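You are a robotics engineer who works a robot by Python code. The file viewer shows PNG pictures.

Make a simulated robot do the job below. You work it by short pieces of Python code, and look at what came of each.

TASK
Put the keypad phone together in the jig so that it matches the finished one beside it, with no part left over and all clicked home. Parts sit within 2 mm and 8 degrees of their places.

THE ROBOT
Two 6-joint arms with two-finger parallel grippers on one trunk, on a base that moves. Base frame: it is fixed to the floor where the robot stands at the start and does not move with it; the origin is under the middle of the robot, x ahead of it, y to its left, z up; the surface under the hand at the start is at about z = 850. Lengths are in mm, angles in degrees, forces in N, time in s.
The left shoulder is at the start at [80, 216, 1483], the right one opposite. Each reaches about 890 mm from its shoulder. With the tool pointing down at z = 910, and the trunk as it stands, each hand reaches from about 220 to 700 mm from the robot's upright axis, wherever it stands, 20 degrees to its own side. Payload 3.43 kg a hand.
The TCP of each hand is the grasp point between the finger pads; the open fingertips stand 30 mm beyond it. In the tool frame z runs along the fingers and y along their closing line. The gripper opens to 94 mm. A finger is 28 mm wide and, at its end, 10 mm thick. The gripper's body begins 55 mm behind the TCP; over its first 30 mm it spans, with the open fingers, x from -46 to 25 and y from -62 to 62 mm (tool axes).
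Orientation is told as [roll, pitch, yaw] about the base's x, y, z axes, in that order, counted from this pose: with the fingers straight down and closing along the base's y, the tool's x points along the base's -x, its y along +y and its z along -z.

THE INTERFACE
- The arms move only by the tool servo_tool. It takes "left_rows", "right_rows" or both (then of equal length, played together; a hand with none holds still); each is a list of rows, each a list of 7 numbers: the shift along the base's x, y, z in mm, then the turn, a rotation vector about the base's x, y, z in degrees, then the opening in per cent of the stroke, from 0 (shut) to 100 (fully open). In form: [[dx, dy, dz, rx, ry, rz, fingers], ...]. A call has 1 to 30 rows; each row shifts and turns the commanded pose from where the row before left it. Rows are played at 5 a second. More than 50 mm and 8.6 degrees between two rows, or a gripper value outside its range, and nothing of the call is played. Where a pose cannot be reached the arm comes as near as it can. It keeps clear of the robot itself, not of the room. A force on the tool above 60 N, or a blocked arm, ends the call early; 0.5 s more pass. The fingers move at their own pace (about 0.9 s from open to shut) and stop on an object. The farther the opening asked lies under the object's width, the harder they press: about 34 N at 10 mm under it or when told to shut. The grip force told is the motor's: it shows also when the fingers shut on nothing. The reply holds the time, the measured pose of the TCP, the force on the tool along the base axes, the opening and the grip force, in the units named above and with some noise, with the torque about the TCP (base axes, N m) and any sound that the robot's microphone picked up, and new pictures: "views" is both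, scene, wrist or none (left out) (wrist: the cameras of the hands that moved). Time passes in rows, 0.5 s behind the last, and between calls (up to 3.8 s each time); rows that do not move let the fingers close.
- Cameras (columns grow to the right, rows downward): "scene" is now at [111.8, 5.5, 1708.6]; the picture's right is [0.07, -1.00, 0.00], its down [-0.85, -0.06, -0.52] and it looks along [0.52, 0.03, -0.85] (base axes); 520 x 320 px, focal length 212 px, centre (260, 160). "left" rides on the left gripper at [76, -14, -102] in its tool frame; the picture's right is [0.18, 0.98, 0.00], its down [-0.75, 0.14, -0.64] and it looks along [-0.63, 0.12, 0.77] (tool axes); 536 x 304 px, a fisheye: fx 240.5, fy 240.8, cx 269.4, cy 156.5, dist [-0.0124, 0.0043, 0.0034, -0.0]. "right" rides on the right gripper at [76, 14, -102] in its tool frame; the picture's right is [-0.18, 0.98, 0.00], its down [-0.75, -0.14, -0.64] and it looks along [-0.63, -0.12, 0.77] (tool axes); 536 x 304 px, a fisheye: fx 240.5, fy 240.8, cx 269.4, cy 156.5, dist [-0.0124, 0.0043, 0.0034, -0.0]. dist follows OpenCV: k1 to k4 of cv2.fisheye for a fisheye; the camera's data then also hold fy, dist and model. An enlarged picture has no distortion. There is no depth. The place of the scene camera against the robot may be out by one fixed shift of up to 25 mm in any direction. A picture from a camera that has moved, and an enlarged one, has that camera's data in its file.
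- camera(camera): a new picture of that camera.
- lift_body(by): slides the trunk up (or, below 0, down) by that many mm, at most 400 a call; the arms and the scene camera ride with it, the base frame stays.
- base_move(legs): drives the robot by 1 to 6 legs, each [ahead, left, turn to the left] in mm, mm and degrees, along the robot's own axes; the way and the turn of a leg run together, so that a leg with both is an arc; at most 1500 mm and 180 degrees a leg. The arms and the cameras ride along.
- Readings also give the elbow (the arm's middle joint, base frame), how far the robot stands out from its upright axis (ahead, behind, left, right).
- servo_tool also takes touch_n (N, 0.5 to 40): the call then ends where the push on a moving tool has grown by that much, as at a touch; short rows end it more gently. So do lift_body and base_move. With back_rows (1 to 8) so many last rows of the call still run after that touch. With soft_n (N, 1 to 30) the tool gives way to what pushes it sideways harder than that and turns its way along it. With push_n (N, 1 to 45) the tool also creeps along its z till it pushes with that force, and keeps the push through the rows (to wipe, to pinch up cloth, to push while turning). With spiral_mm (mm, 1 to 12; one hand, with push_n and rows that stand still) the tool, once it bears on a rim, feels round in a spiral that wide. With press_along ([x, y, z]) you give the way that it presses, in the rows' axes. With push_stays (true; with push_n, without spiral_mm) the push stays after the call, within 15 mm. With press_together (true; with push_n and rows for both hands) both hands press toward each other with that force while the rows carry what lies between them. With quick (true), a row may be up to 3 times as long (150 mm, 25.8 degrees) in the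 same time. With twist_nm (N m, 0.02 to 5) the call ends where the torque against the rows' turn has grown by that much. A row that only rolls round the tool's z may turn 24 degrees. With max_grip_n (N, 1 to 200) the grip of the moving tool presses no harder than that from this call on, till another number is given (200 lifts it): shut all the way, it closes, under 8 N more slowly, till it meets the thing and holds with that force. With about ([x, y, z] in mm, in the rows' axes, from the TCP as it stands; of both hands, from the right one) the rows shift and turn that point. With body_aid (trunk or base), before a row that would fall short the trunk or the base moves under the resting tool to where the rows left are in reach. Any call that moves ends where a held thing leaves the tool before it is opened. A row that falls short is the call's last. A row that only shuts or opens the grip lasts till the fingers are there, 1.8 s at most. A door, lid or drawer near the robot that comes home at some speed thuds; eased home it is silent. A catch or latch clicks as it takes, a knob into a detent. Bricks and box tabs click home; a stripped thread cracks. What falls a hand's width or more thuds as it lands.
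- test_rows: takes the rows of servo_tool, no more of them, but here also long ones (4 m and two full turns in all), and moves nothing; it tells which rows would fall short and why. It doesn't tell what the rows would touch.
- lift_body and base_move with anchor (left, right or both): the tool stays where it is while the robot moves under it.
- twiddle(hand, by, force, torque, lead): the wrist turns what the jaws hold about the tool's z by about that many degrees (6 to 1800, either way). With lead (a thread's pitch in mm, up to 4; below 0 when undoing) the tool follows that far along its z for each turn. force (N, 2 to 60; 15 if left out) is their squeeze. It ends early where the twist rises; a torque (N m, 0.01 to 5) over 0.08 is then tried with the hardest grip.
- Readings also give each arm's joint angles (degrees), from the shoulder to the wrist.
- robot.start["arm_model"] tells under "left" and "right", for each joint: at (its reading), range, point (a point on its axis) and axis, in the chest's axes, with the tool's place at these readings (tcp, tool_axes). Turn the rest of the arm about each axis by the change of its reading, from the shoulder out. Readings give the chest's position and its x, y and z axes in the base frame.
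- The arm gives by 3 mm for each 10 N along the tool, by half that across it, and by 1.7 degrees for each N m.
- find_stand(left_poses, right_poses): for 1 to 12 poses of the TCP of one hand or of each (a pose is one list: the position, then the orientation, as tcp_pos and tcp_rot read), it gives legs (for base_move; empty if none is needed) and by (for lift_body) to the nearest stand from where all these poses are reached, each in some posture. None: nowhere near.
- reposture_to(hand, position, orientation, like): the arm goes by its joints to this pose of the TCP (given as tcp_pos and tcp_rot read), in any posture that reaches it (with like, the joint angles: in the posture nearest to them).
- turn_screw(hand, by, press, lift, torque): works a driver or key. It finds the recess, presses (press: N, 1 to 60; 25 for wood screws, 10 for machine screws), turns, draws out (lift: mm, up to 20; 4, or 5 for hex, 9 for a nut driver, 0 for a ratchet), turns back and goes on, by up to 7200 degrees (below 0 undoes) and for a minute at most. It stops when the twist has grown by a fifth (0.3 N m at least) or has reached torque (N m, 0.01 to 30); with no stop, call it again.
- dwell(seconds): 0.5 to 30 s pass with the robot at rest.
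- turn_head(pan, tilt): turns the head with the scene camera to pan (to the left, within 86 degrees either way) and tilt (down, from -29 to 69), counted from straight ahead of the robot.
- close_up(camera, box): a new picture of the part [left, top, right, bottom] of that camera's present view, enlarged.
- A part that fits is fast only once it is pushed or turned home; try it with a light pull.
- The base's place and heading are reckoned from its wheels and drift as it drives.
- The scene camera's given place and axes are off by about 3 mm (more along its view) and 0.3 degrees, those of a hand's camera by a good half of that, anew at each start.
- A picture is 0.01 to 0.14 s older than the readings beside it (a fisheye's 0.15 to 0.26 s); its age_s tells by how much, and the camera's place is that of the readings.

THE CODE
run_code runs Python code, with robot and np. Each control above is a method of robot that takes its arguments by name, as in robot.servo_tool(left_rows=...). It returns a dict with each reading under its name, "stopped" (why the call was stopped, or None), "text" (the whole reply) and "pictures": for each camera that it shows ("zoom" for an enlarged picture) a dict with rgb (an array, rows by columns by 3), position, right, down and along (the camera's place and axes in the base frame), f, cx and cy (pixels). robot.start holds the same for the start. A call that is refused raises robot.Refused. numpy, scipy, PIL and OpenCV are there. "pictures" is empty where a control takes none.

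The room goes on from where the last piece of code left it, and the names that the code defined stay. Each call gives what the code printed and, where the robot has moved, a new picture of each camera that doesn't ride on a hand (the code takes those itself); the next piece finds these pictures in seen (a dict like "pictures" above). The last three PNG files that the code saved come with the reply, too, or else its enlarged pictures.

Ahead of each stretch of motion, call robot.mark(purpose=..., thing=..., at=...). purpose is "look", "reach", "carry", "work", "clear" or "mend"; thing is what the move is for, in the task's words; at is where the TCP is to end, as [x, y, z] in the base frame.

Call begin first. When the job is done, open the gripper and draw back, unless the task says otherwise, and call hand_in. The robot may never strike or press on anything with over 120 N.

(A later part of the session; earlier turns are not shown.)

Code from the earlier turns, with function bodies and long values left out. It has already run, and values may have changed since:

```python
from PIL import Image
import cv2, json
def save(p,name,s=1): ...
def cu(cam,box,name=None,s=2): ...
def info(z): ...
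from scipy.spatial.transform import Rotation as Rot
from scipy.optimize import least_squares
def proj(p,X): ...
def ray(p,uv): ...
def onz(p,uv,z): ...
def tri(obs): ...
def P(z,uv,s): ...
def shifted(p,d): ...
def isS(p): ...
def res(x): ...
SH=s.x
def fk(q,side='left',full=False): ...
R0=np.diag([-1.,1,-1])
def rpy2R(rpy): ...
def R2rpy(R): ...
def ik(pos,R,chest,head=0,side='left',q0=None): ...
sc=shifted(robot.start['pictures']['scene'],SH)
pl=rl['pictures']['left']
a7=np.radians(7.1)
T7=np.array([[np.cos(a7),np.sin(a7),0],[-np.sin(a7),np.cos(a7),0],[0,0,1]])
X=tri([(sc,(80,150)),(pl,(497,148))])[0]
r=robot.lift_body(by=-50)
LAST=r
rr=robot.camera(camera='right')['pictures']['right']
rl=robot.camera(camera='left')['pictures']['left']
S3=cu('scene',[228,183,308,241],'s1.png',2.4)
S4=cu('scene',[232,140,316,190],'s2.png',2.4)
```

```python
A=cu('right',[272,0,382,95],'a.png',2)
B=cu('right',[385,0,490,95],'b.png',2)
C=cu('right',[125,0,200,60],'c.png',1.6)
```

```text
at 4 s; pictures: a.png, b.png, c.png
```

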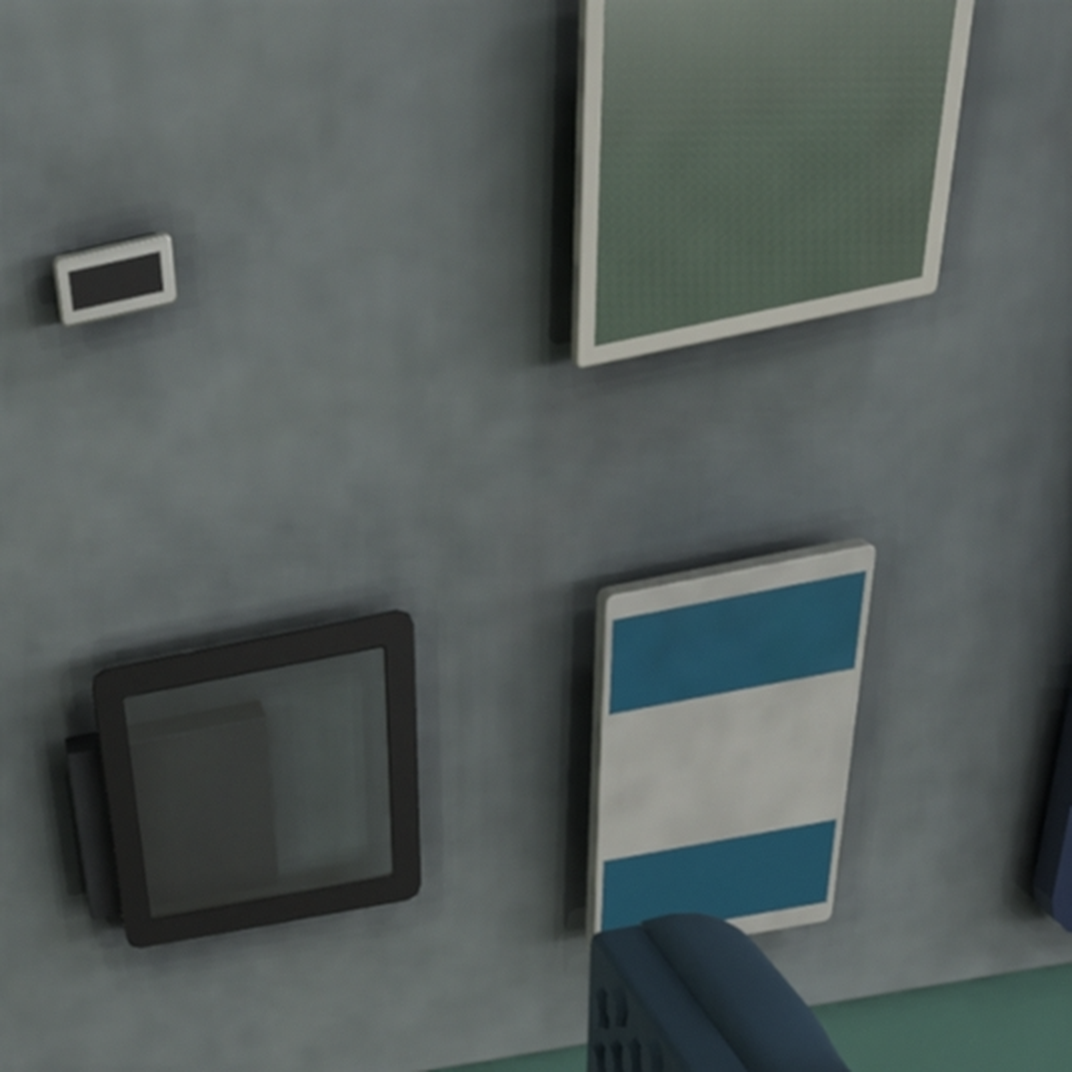

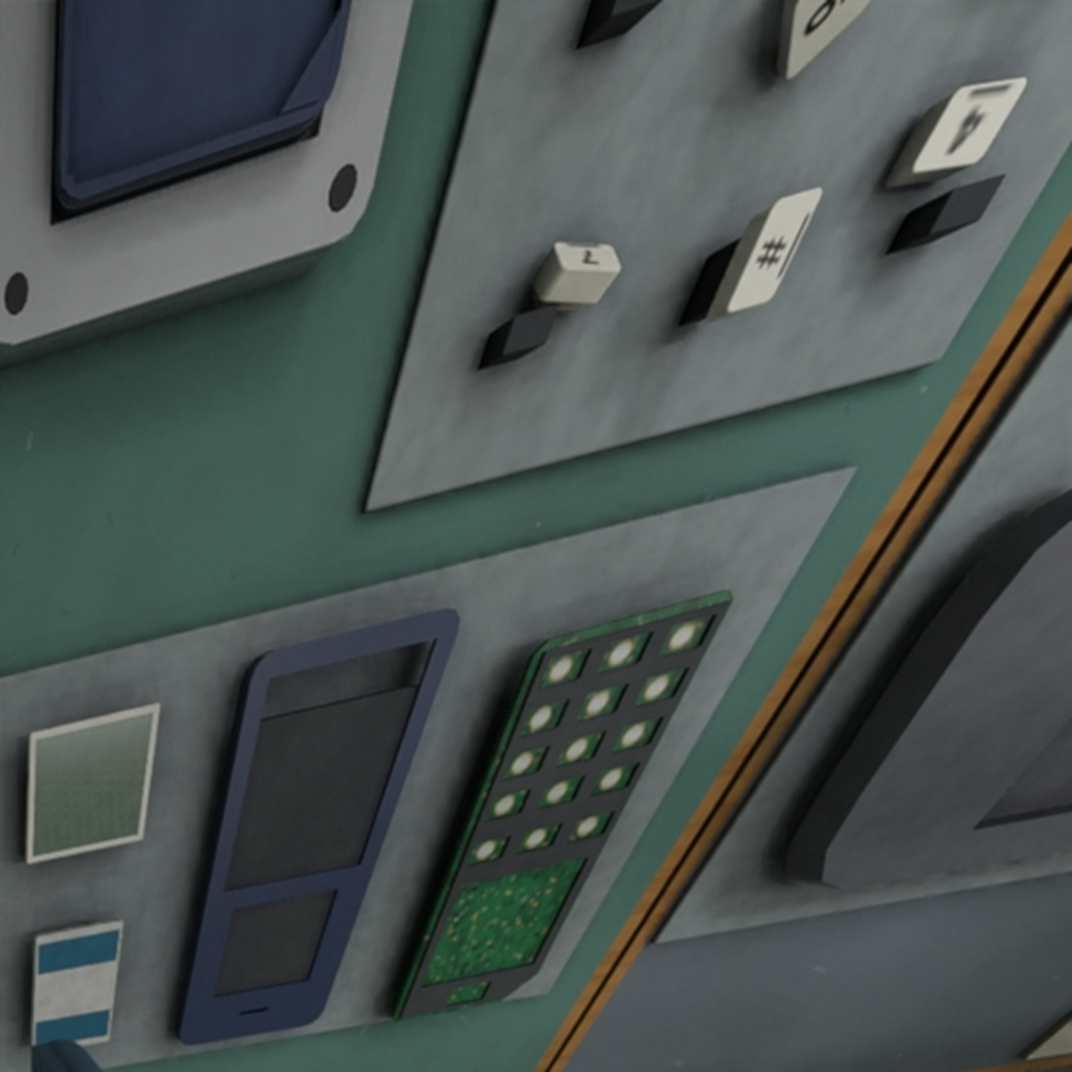

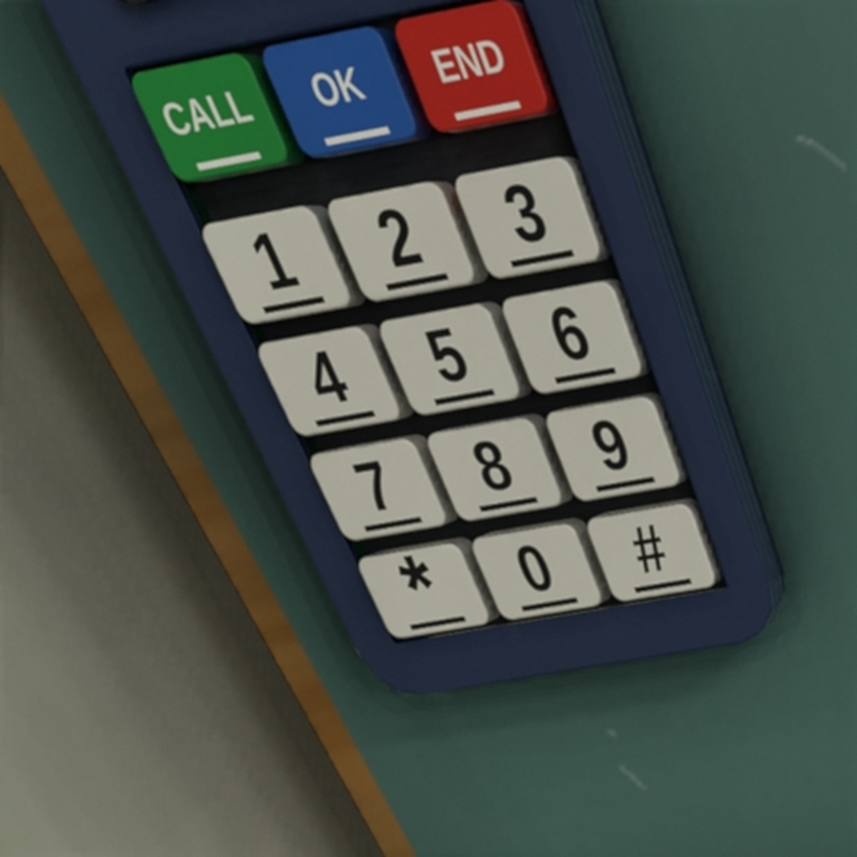

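```python
from PIL import ImageDraw, ImageFont
def W(u,v,z): return T7.T@np.array([u,v,z],float)
def U(X): return T7@np.asarray(X,float)
def ortho(p,u0,u1,v0,v1,z,s=8,grid=10,gain=1.0,draw=True):
    # rows: u decreasing downward; cols: v decreasing to the right
    us=u1-(np.arange(int((u1-u0)*s))+.5)/s; vs=v1-(np.arange(int((v1-v0)*s))+.5)/s
    UU,VV=np.meshgrid(us,vs,indexing='ij')
    X=np.stack([UU,VV,np.full_like(UU,z)],-1)@T7
    uv=(proj(p,X)-0.5).astype(np.float32)
    im=cv2.remap(p['rgb'],uv[...,0],uv[...,1],cv2.INTER_CUBIC,borderValue=0)
    if gain!=1: im=np.clip(im.astype(float)*gain,0,255).astype(np.uint8)
    if not draw: return im
    im=Image.fromarray(im); d=ImageDraw.Draw(im,'RGBA')
    for u in np.arange(np.ceil(u0/grid)*grid,u1,grid):
        y=(u1-u)*s; d.line([(0,y),(im.width,y)],fill=(255,255,0,70)); d.text((2,y-11),'%d'%u,fill=(255,255,0))
    for v in np.arange(np.ceil(v0/grid)*grid,v1,grid):
        x=(v1-v)*s; d.line([(x,0),(x,im.height)],fill=(255,255,0,70)); d.text((x+2,2),'%d'%v,fill=(255,255,0))
    return im
SH2=T7.T@SH
S3s=shifted(S3,SH2); S4s=shifted(S4,SH2)
ortho(S3s,470,680,-110,160,869,s=4.5).save('a.png')
ortho(S4s,690,860,-180,150,869,s=4).save('b.png')
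ortho(A,720,840,-170,-30,869,s=8,gain=1.3).save('c.png')
```

```text
at 4 s; pictures: a.png, b.png, c.png
```

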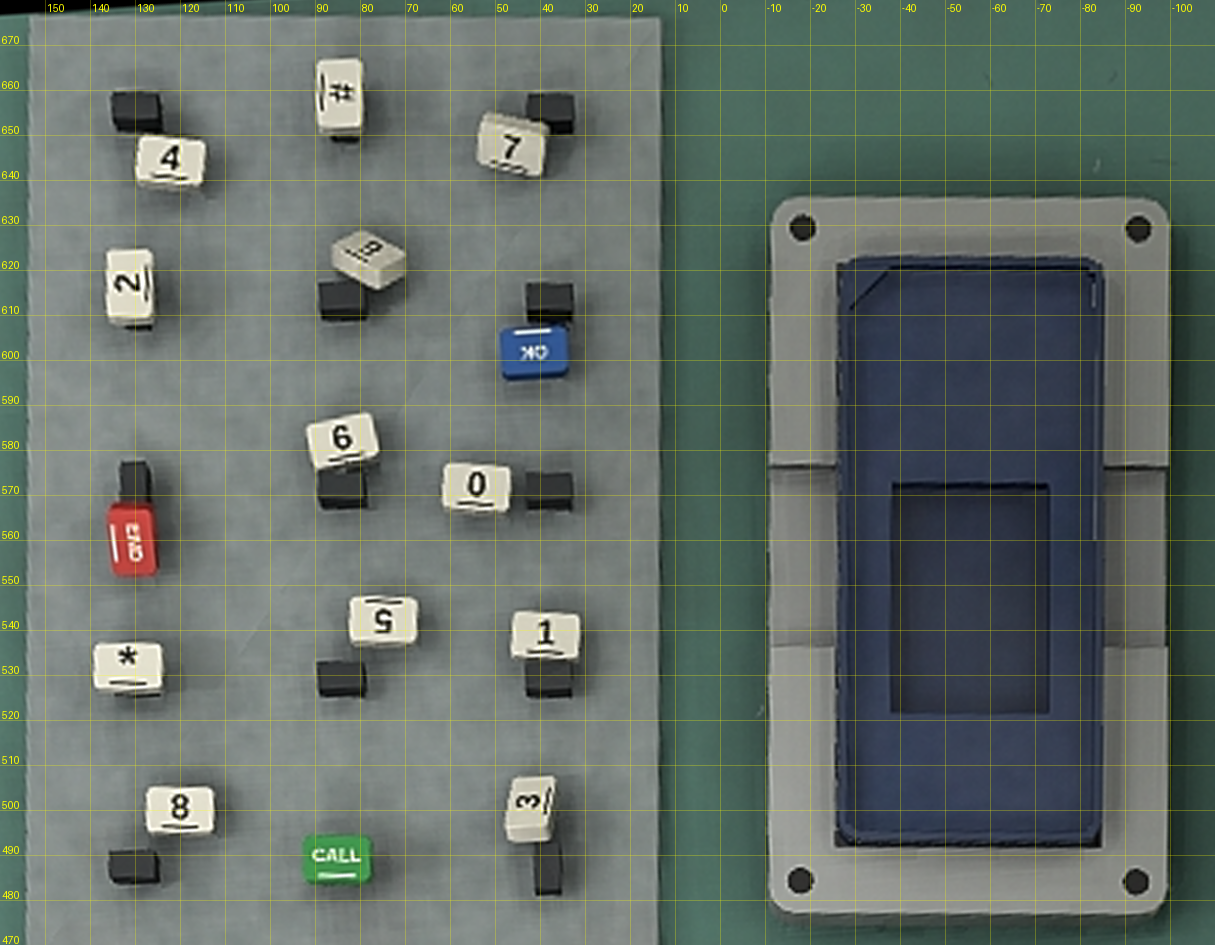

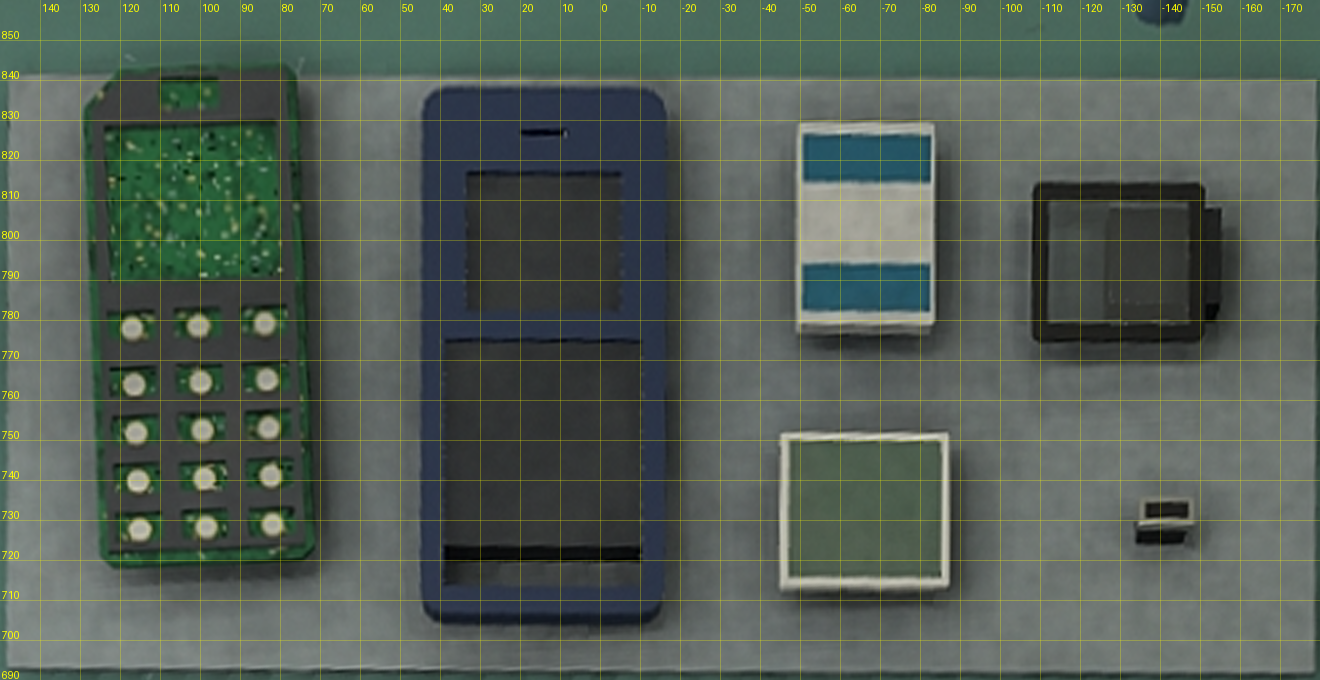

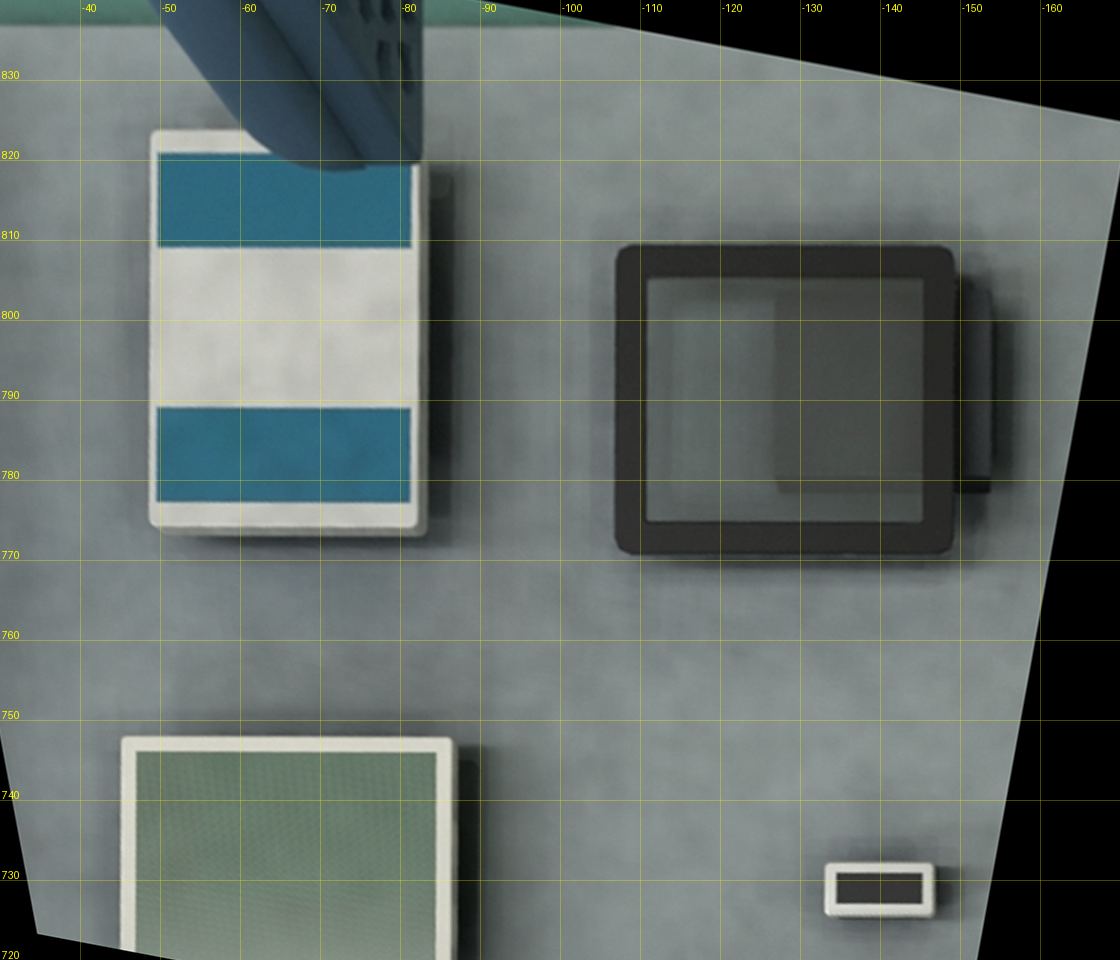

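```python
def nomcam(side):
    sg=1 if side=='right' else -1
    along=np.array([-0.631,-0.1181*sg,0.7667]); right=np.array([-0.1844*sg,0.9829,0.]); 
    along/=np.linalg.norm(along); right-=along*(right@along); right/=np.linalg.norm(right); down=np.cross(along,right)
    return dict(position=np.array([76,14*sg,-102.]),right=right,down=down,along=along)
CAM={s:nomcam(s) for s in ('left','right')}
print(CAM)
def intool(p,side):
    q=dict(p); q.update(CAM[side]); return q
def planeview(p,o,e1,e2,a0,a1,b0,b1,s=10,grid=5,gain=1):
    a=a0+(np.arange(int((a1-a0)*s))+.5)/s; b=b0+(np.arange(int((b1-b0)*s))+.5)/s
    BB,AA=np.meshgrid(b,a,indexing='ij')
    X=np.array(o,float)+AA[...,None]*np.array(e1,float)+BB[...,None]*np.array(e2,float)
    uv=(proj(p,X)-0.5).astype(np.float32)
    im=cv2.remap(p['rgb'],uv[...,0],uv[...,1],cv2.INTER_CUBIC,borderValue=0)
    im=Image.fromarray(np.clip(im*float(gain),0,255).astype(np.uint8)); d=ImageDraw.Draw(im,'RGBA')
    for t in np.arange(np.ceil(a0/grid)*grid,a1,grid):
        x=(t-a0)*s; d.line([(x,0),(x,im.height)],fill=(255,255,0,70)); d.text((x+2,2),'%d'%t,fill=(255,255,0))
    for t in np.arange(np.ceil(b0/grid)*grid,b1,grid):
        y=(t-b0)*s; d.line([(0,y),(im.width,y)],fill=(255,255,0,70)); d.text((2,y-11),'%d'%t,fill=(255,255,0))
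    return im
def hcat(ims):
    h=max(i.height for i in ims); o=Image.new('RGB',(sum(i.width for i in ims),h)); x=0
    for i in ims: o.paste(i,(x,0)); x+=i.width
    return o
F1=cu('left',[325,105,395,205]); F2=cu('left',[140,80,215,190]); F3=cu('right',[335,72,405,180]); F4=cu('right',[150,100,220,200])
hcat([Image.fromarray(np.clip(f['rgb']*1.8,0,255).astype(np.uint8)) for f in (F2,F1,F3)]).save('a.png')
hcat([planeview(intool(F1,'left'),[0,47.1,0],[1,0,0],[0,0,1],-25,25,-10,40,gain=2),planeview(intool(F3,'right'),[0,47,0],[1,0,0],[0,0,1],-25,25,-10,40,gain=2),planeview(intool(F2,'left'),[0,-47.1,0],[1,0,0],[0,0,1],-25,25,-10,40,gain=2)]).save('b.png')
z=cu('scene',[292,115,332,155],'c.png',2)
```

```text
{'left': {'position': array([  76.,  -14., -102.]), 'right': array([0.18, 0.98, 0.  ]), 'down': array([-0.75,  0.14, -0.64]), 'along': array([-0.63,  0.12,  0.77])}, 'right': {'position': array([  76.,   14., -102.]), 'right': array([-0.18,  0.98, -0.  ]), 'down': array([-0.75, -0.14, -0.64]), 'along': array([-0.63, -0.12,  0.77])}}
at 4 s; pictures: a.png, b.png, c.png
```

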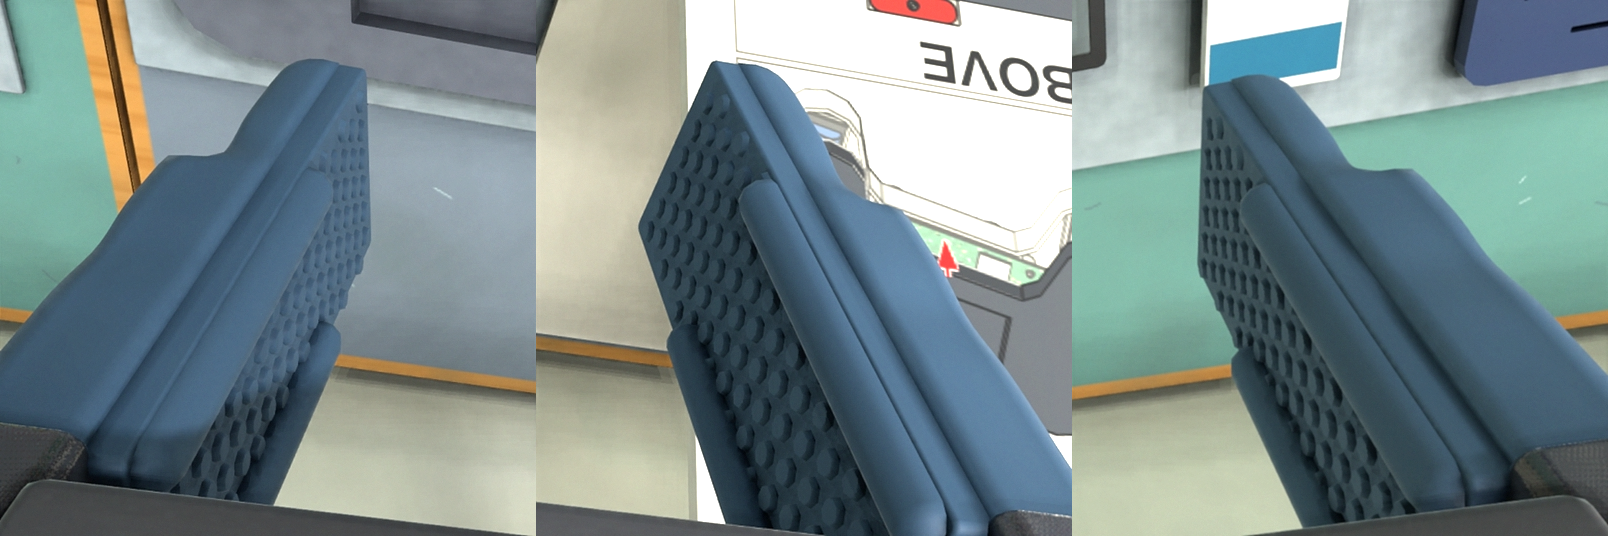

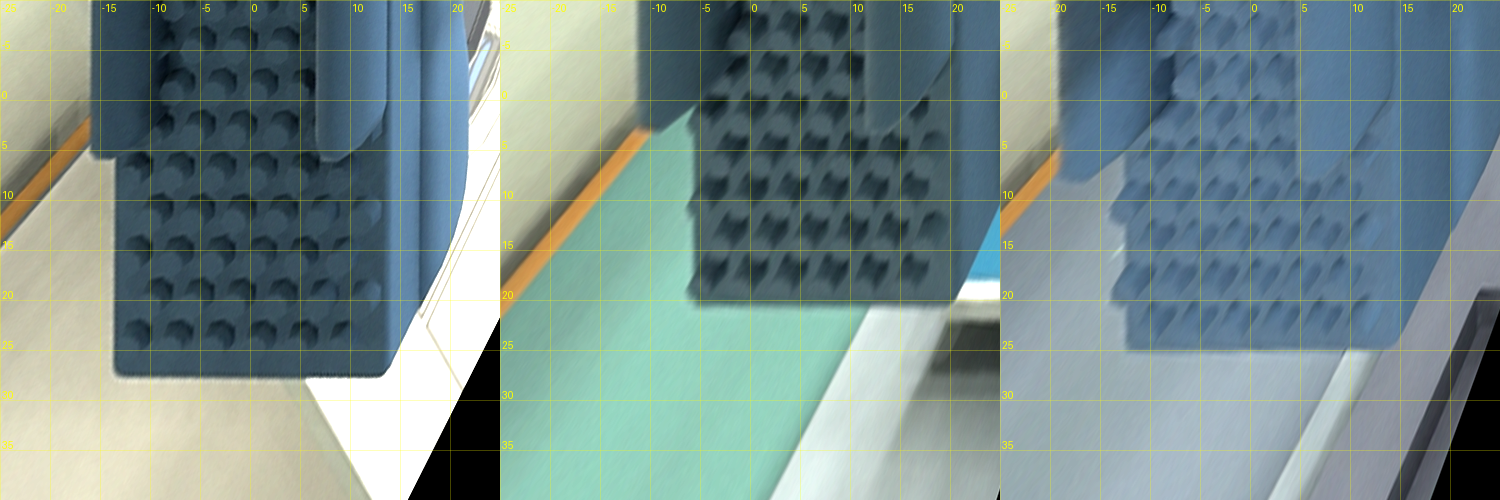

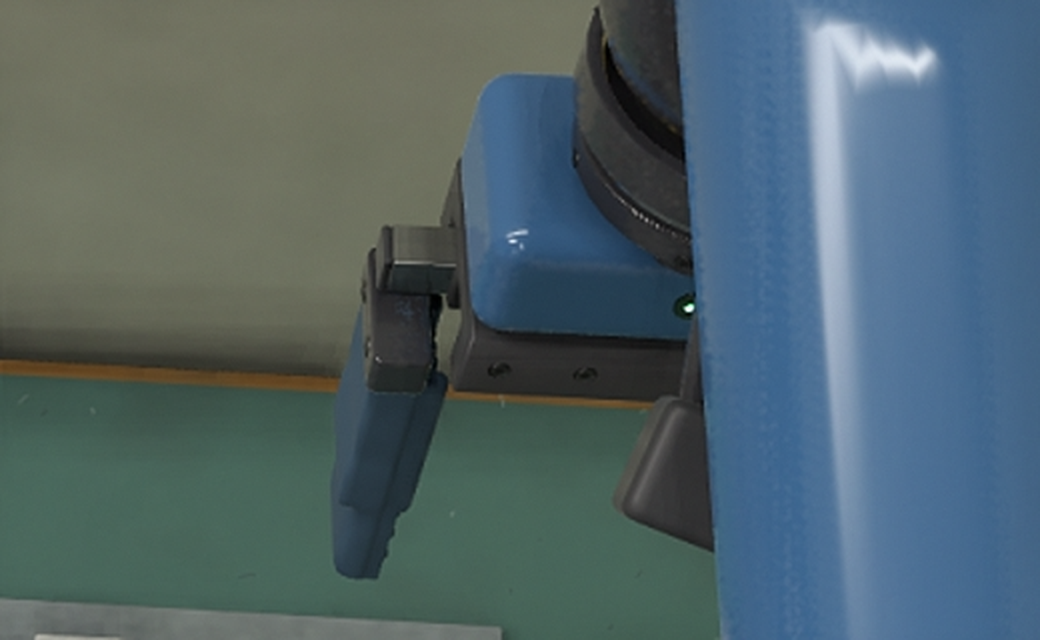

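```python
def Rz(a): return Rot.from_euler('z',a,degrees=True).as_matrix()
def RT(yaw): return Rz(yaw)@R0          # tool orientation in the table frame
CUR={'left':dict(p=U([724.9,421.3,1023.8]),R=RT(-0.1),g=100.),'right':dict(p=U([794.0,-66.6,1023.5]),R=RT(-0.1),g=100.)}
LOG=[]
def gp(mm): return float(np.clip(mm/94.2*100,0,100))
def plan(h,wps,vmax=40,amax=7.8,rad=25,acc=2.5,n=None):
    c=CUR[h]; Ps=[c['p'].copy()]; Rs=[c['R']]; Gs=[c['g']]
    for w in wps:
        Ps.append(np.array(w[0],float))
        R=w[1] if len(w)>1 and w[1] is not None else Rs[-1]
        Rs.append(RT(R) if np.isscalar(R) else R)
        Gs.append(gp(w[2]) if len(w)>2 and w[2] is not None else Gs[-1])
    dP=[];dR=[];dG=[];cost=[]
    for i in range(len(Ps)-1):
        rv=Rot.from_matrix(Rs[i+1]@Rs[i].T).as_rotvec(); L=np.linalg.norm(Ps[i+1]-Ps[i])
        vm=wps[i][3] if len(wps[i])>3 else vmax
        k=max(L/vm,np.degrees(np.linalg.norm(rv))/amax,abs(Gs[i+1]-Gs[i])/22,1e-3); m=max(2,int(k*40))
        for j in range(m):
            t=(j+1)/m; dP.append(Ps[i]+t*(Ps[i+1]-Ps[i])); dR.append(Rot.from_rotvec(rv*t).as_matrix()@Rs[i]); dG.append(Gs[i]+t*(Gs[i+1]-Gs[i])); cost.append(k/m)
    dP=np.array([Ps[0]]+dP); dR=[Rs[0]]+dR; dG=np.array([Gs[0]]+dG); s=np.r_[0,np.cumsum(cost)]; S=s[-1]
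    ta=min(acc,max(S,0.5)); N=max(int(np.ceil(S+ta*0.8)),2) if n is None else n
    t=(np.arange(N)+.5); v=np.minimum(1,np.minimum(t,N-t)/(ta*0.8)+0.05); ss=np.cumsum(v)/v.sum()*S
    rows=[];p0=Ps[0];Rp=Rs[0]
    for q in ss:
        i=int(np.clip(np.searchsorted(s,q-1e-9),1,len(s)-1)); f=(q-s[i-1])/(s[i]-s[i-1])
        p=dP[i-1]+f*(dP[i]-dP[i-1]); R=Rot.from_rotvec(f*Rot.from_matrix(dR[i]@dR[i-1].T).as_rotvec()).as_matrix()@dR[i-1]
        rv=np.degrees(Rot.from_matrix(R@Rp.T).as_rotvec())
        rows.append([float(x) for x in np.r_[T7.T@(p-p0),T7.T@rv,np.clip(dG[i-1]+f*(dG[i]-dG[i-1]),0,100)]]); p0=p;Rp=R
    return rows,dict(p=Ps[-1],R=Rs[-1],g=Gs[-1])
def rd(r,h): 
    return U(r[h+'_tcp_pos']), T7@rpy2R(r[h+'_tcp_rot'])
def report(r,hs):
    for h in hs:
        p,R=rd(r,h)
        print(h,'t',r['t'],'cmd',CUR[h]['p'],'read-cmd',p-CUR[h]['p'],'rpy',R2rpy(R),'F',U(r[h+'_force']).round(1),'Tq',U(r[h+'_wrist_torque']),'w',r[h+'_gripper_width'],'gf',r[h+'_finger_force'])
    ex=[l for l in r['text'].split('\n') if not l.startswith(('left_','right_','t:','trunk','robot x','stands','chest','head'))]
    if ex or r['stopped']: print('  >>',r['stopped'],ex)
def play(rowsd,**kw):
    n=max(len(v) for v in rowsd.values())
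    for h,v in rowsd.items():
        while len(v)<n: v.append([0,0,0,0,0,0,v[-1][6]])
    for i in range(0,n,30):
        r=robot.servo_tool(**{h+'_rows':v[i:i+30] for h,v in rowsd.items()},**kw)
        if r['stopped']: break
    global LAST; LAST=r
    return r
def go(h,wps,pk={},**kw):
    rows,end=plan(h,wps,**pk); r=play({h:rows},**kw); CUR[h]=end
    report(r,[h]); LOG.append((h,end['p'].copy(),end['R'].copy(),r))
    if r['stopped']:
        p,R=rd(r,h); CUR[h]['p']=p
    return r
def mark(purpose,thing,at): robot.mark(purpose=purpose,thing=thing,at=[float(round(x,1)) for x in W(*at)])
def ikt(h,p,yaw):
    R=RT(yaw) if np.isscalar(yaw) else yaw
    return ik(W(*p),T7.T@R,np.array([196.8,24.4,1433.4]),7.0,h)
print(CUR)
for p,y in [((799,-66,897),90),((799,-66,950),90),((547,-55,950),90),((790,-128,897),0)]: print(ikt('right',p,y))
for p,y in [((781,101,897),0),((771,15,897),0),((557,-55,950),0),((490,85,890),0),((490,85,980),0)]: print(ikt('left',p,y))
rows,end=plan('right',[((799,-66,925),90,64)]); print(np.array(rows))
```

```text
{'left': {'p': array([ 771.41,  328.47, 1023.8 ]), 'R': array([[-1.,  0.,  0.],
       [ 0.,  1.,  0.],
       [ 0.,  0., -1.]]), 'g': 100.0}, 'right': {'p': array([ 779.68, -164.23, 1023.5 ]), 'R': array([[-1.,  0.,  0.],
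       [ 0.,  1.,  0.],
       [ 0.,  0., -1.]]), 'g': 100.0}}
(array([-16.15,  32.55,   0.  ,  55.81,  -0.  , -88.37, -73.95]), np.float64(7.214347965063293e-13))
(array([-16.15,  31.91,   0.  ,  66.42,  -0.  , -98.35, -73.95]), np.float64(5.347316130488528e-14))
(array([ -30.96,   -4.92,    0.  ,  117.1 ,   -0.  , -112.2 ,  -59.14]), np.float64(3.5180777753163687e-13))
(array([ -9.84,  27.74,   0.  ,  63.85,  -0.01, -91.61,   9.74]), np.float64(1.223903966919589e-13))
(array([-12.71,  26.86,   0.  ,  65.27,   0.01, -92.15,  12.81]), np.float64(2.920499204852476e-13))
(array([-22.03,  30.2 ,   0.  ,  59.78,   0.02, -89.99,  22.13]), np.float64(2.487914266338574e-13))
(array([ -44.03,    6.52,    0.  ,  104.09,    0.02, -110.62,   44.14]), np.float64(3.787844489028729e-12))
(array([ -31.53,  -17.01,    0.  ,  117.02,    0.02, -100.02,   31.63]), np.float64(1.9517957249619185e-13))
(array([ -31.52,  -14.92,    0.  ,  130.94,    0.02, -115.  ,   31.63]), np.float64(7.3946118476180205))
[[ 0.17  2.46 -2.42  0.    0.    2.22 99.21]
 [ 0.46  6.55 -6.46  0.    0.    5.91 97.11]
 [ 0.58  8.19 -8.07  0.    0.    7.39 94.48]
 [ 0.58  8.19 -8.07  0.    0.    7.39 91.85]
 [ 0.58  8.19 -8.07  0.    0.    7.39 89.23]
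 [ 0.58  8.19 -8.07  0.    0.    7.39 86.6 ]
 [ 0.58  8.19 -8.07  0.    0.    7.39 83.97]
 [ 0.58  8.19 -8.07  0.    0.    7.39 81.34]
 [ 0.58  8.19 -8.07  0.    0.    7.39 78.71]
 [ 0.58  8.19 -8.07  0.    0.    7.39 76.09]
 [ 0.58  8.19 -8.07  0.    0.    7.39 73.46]
 [ 0.58  8.19 -8.07  0.    0.    7.39 70.83]
 [ 0.46  6.55 -6.46  0.    0.    5.91 68.73]
 [ 0.17  2.46 -2.42  0.    0.    2.22 67.94]]
at 4 s; pictures: none, as the robot has not moved
```

```python
mark('reach','battery',(799,-66,897))
r=go('right',[((799,-66,920),90,62)])
def snap(h): return robot.camera(camera=h)['pictures'][h]
def posed(p,h,pos=None,R=None):
    pos=CUR[h]['p'] if pos is None else pos; R=CUR[h]['R'] if R is None else R
    q=dict(p); c=CAM[h]
    q['position']=T7.T@(pos+R@c['position'])
    for k in ('right','down','along'): q[k]=T7.T@R@c[k]
    return q
p=snap('right'); save(p,'a.png',2)
print(U(p['position'])-U(posed(p,'right')['position']))
A2=cu('right',[195,65,365,195],'b.png',2)
print(info(A2))
```

```text
right t 7.5 cmd [799. -66. 920.] read-cmd [ 1.36 -0.94 -0.3 ] rpy [-0.   0.2 89.9] F [-0.1  0.   0.1] Tq [ 0.    0.   -0.02] w 65.6 gf 0.1
  >> None ["right joints allow a turn about the tool's z of: [240.0, -90.0]"]
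[ 0.84 -1.13 -0.7 ]
{'position': [797.5, -44.9, 1021.3], 'right': [-0.9981, 0.061, -0.0012], 'down': [0.0462, 0.7673, 0.6396], 'along': [0.04, 0.6383, -0.7688], 'f': 684.5, 'cx': 231.2, 'cy': 354.9, 'age_s': 0.193}
at 8 s; pictures: scene, a.png, b.png
```

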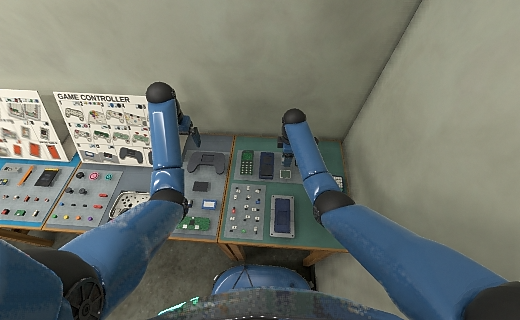

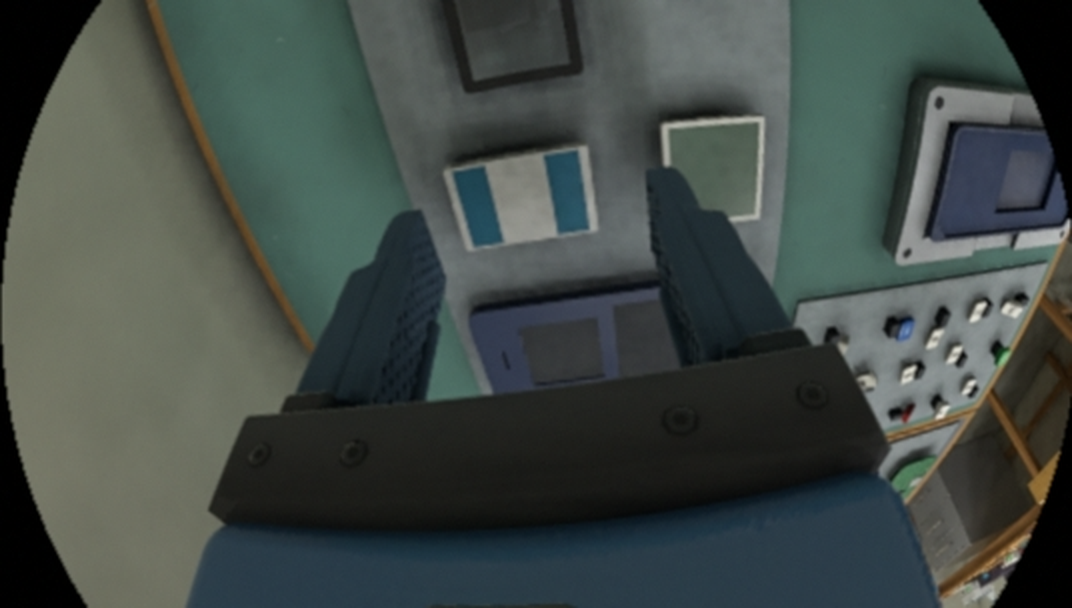

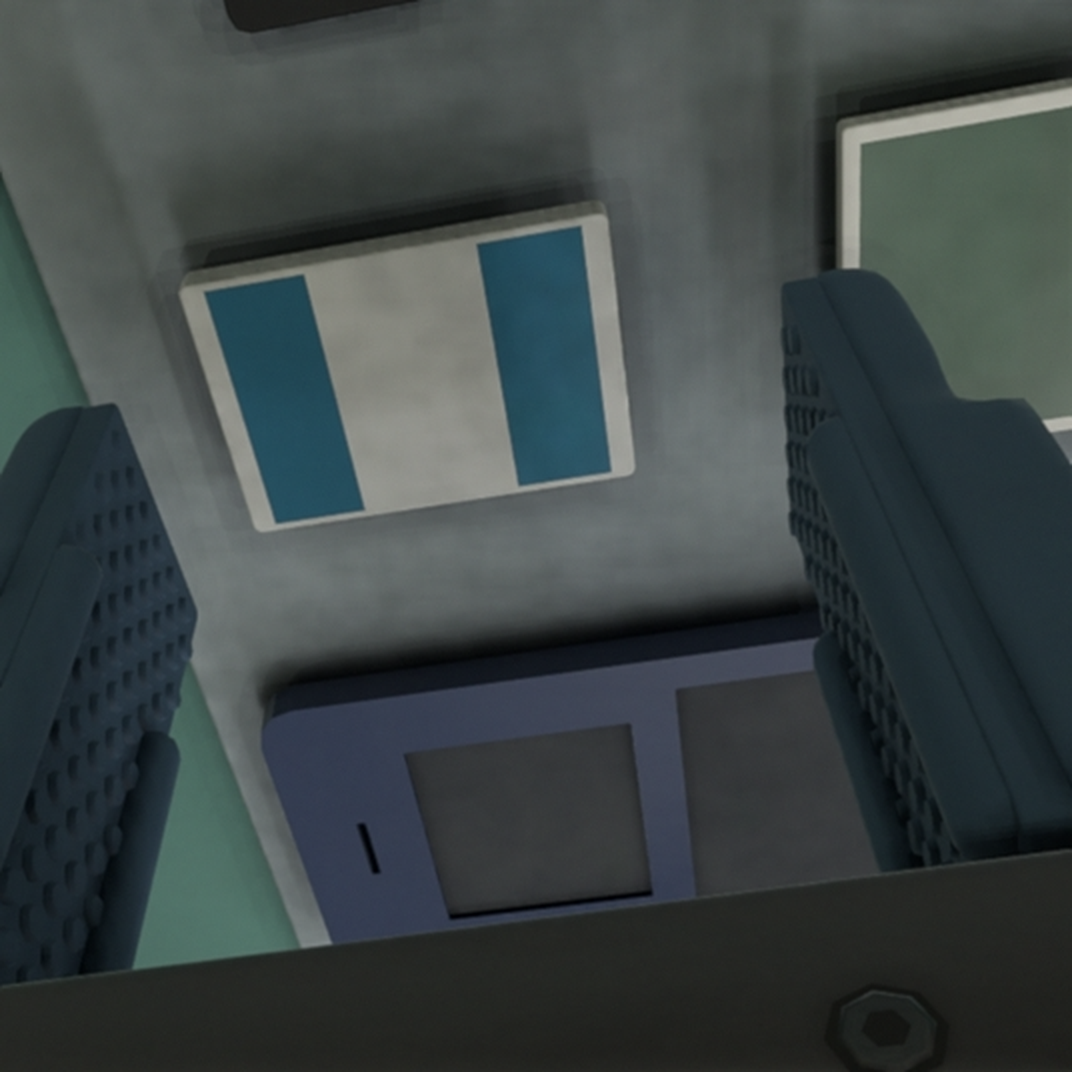

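```python
def gridimg(p,box=None,s=2,gain=1.0,step=20):
    rgb=p['rgb']; 
    if box is None: box=(0,0,rgb.shape[1],rgb.shape[0])
    x0,y0,x1,y1=box
    im=Image.fromarray(np.clip(rgb[y0:y1,x0:x1]*float(gain),0,255).astype(np.uint8)).resize((int((x1-x0)*s),int((y1-y0)*s)),Image.BICUBIC)
    d=ImageDraw.Draw(im,'RGBA')
    for x in range((x0//step+1)*step,x1,step): d.line([((x-x0)*s,0),((x-x0)*s,im.height)],fill=(255,255,0,50)); d.text(((x-x0)*s+2,2),str(x),fill=(255,0,0))
    for y in range((y0//step+1)*step,y1,step): d.line([(0,(y-y0)*s),(im.width,(y-y0)*s)],fill=(255,255,0,50)); d.text((2,(y-y0)*s+1),str(y),fill=(255,0,0))
    return im
G1=cu('right',[300,72,370,142]); G2=cu('right',[175,95,245,165])
hcat([gridimg(G2,(100,50,420,400),2.4,2.2),gridimg(G1,(100,50,420,450),2.4,2.2)]).save('a.png')
hcat([gridimg(F4,(130,20,400,320),2.6,2.2),gridimg(F3,(80,40,300,320),2.6,2.2)]).save('b.png')
```

```text
at 8 s; pictures: a.png, b.png
```

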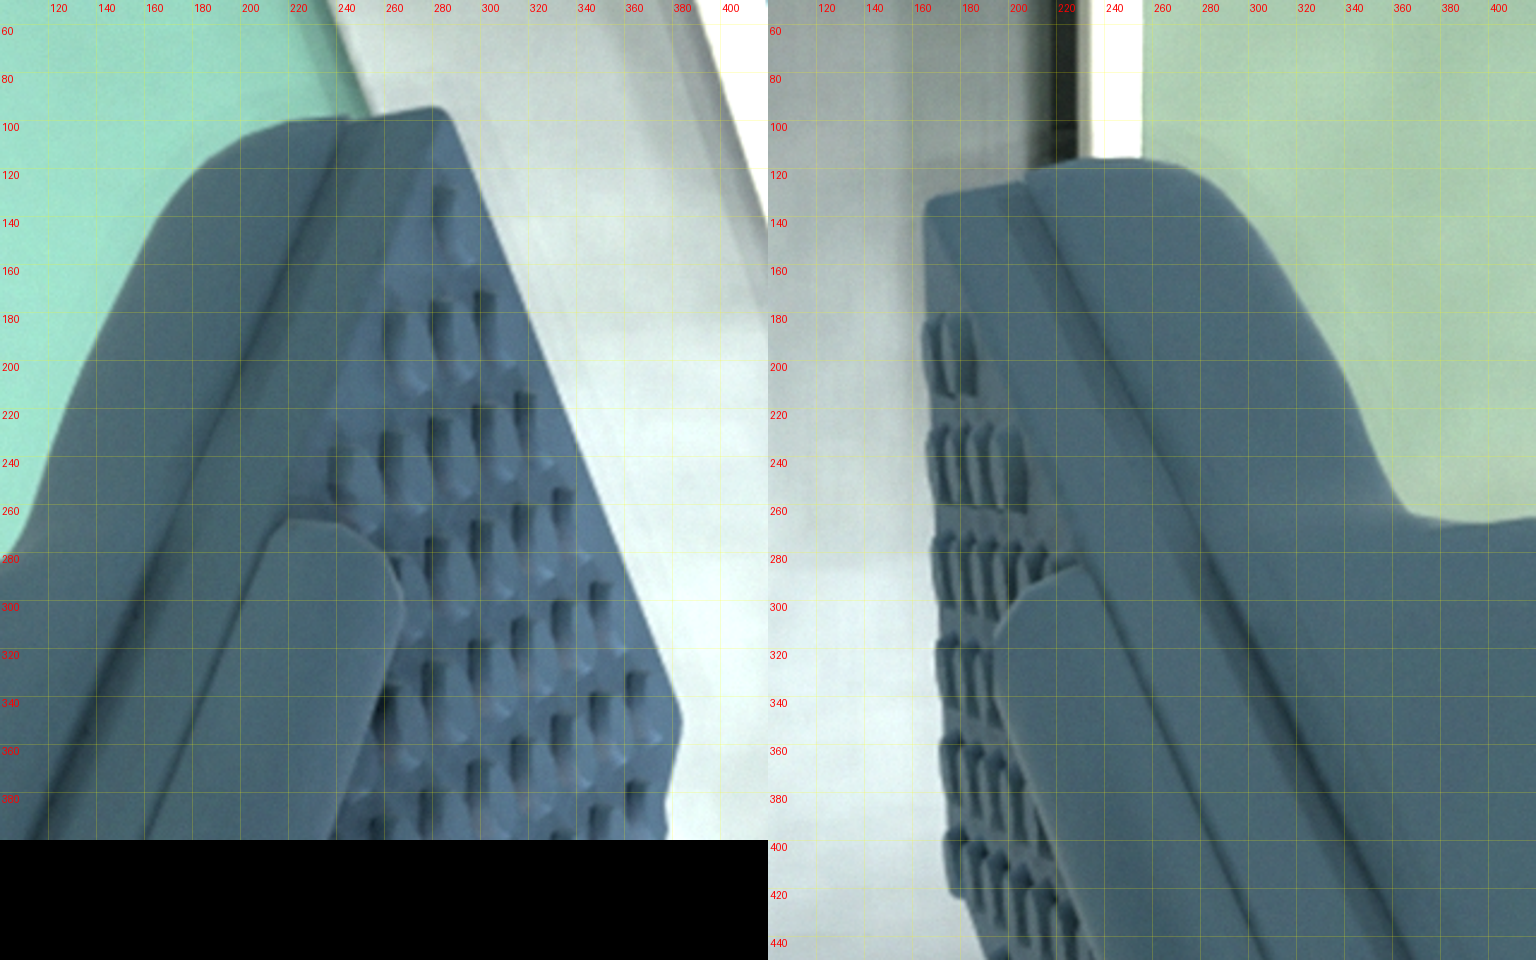

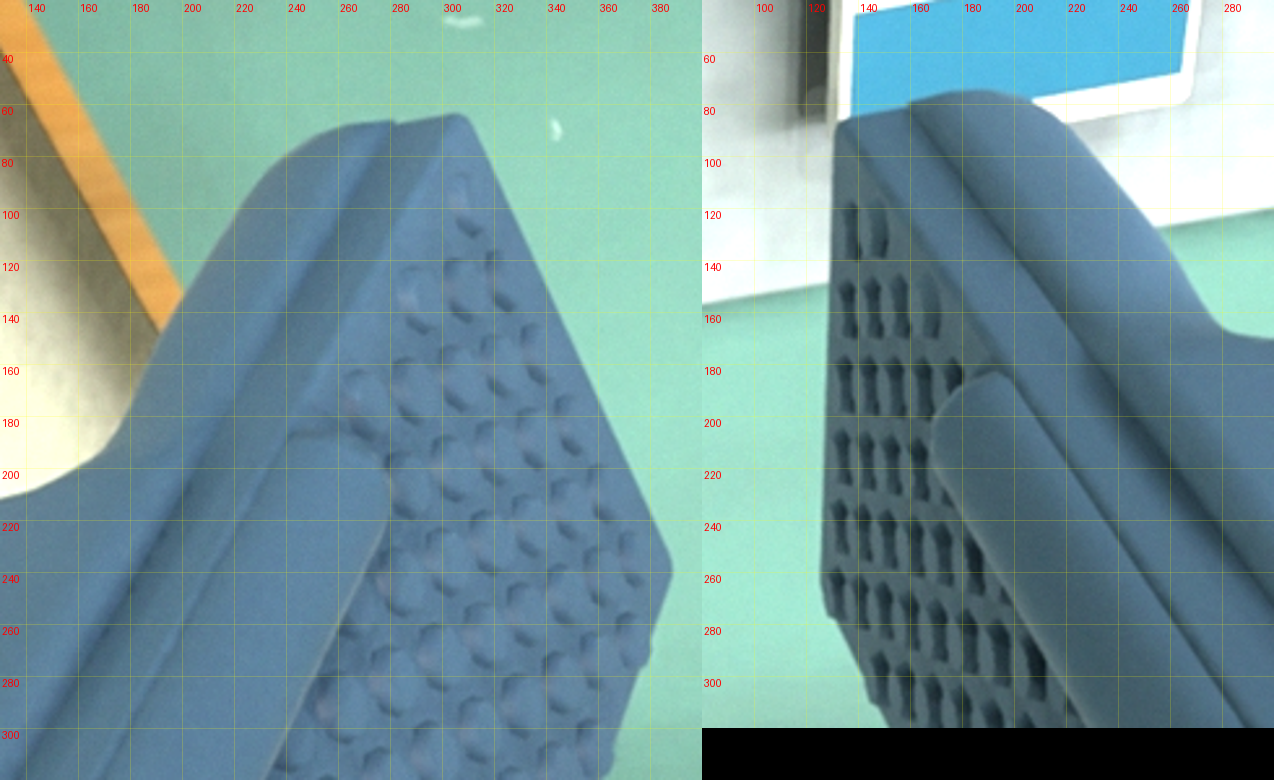

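```python
obsR=[(G2,(286,93.5),1,-1,65.6),(G2,(385,348),-1,-1,65.6),(G1,(165,133),1,1,65.6),(F4,(309,63),1,-1,94.1),(F4,(389.5,238),-1,-1,94.1),(F3,(131,86.5),1,1,94.1),(F3,(125.5,268),-1,1,94.1)]
def calib(obs,side,fixa=None,fixc=None,verbose=True):
    nom=nomcam(side)
    def f(x):
        o=[]
        for p,uv,sx,sy,w in obs:
            q=dict(p); q.update(nom); q['position']=nom['position']+x[:3]
            o+=list((proj(q,[sx*x[3],sy*(w/2+x[4]),30])-uv)*150/p['f'])
        if fixa is not None: o.append((x[3]-fixa)*100)
        if fixc is not None: o.append((x[4]-fixc)*100)
        return np.array(o)
    s=least_squares(f,[0,0,0,14,0]); 
    if verbose: print(s.x,s.fun)
    return s.x
calib(obsR,'right'); calib(obsR,'right',14); calib(obsR,'right',13.5)
print(robot.dwell(seconds=0.5)['right_gripper_width'])
G2b=cu('right',[175,95,245,165]); print(np.abs(G2b['rgb'].astype(int)-G2['rgb']).mean())
hcat([gridimg(G2b,(200,50,420,400),1.5,2.2)]).save('a.png')
```

```text
[-2.79 -0.52  1.58 13.9   1.55] [ 0.01 -0.1  -0.03  0.13 -0.    0.08  0.03 -0.13 -0.05 -0.06  0.04  0.11 -0.01 -0.03]
[-2.38 -0.45  0.87 14.    1.79] [-0.04 -0.11 -0.06  0.16  0.05  0.05  0.07 -0.16 -0.01 -0.04  0.01  0.1  -0.03 -0.   -0.  ]
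[-4.4  -0.79  4.39 13.5   0.64] [ 0.19 -0.06  0.07  0.01 -0.23  0.19 -0.09 -0.04 -0.23 -0.14  0.16  0.16  0.11 -0.16  0.01]
61.8
6.831501308754734
at 8 s; pictures: scene, a.png
```

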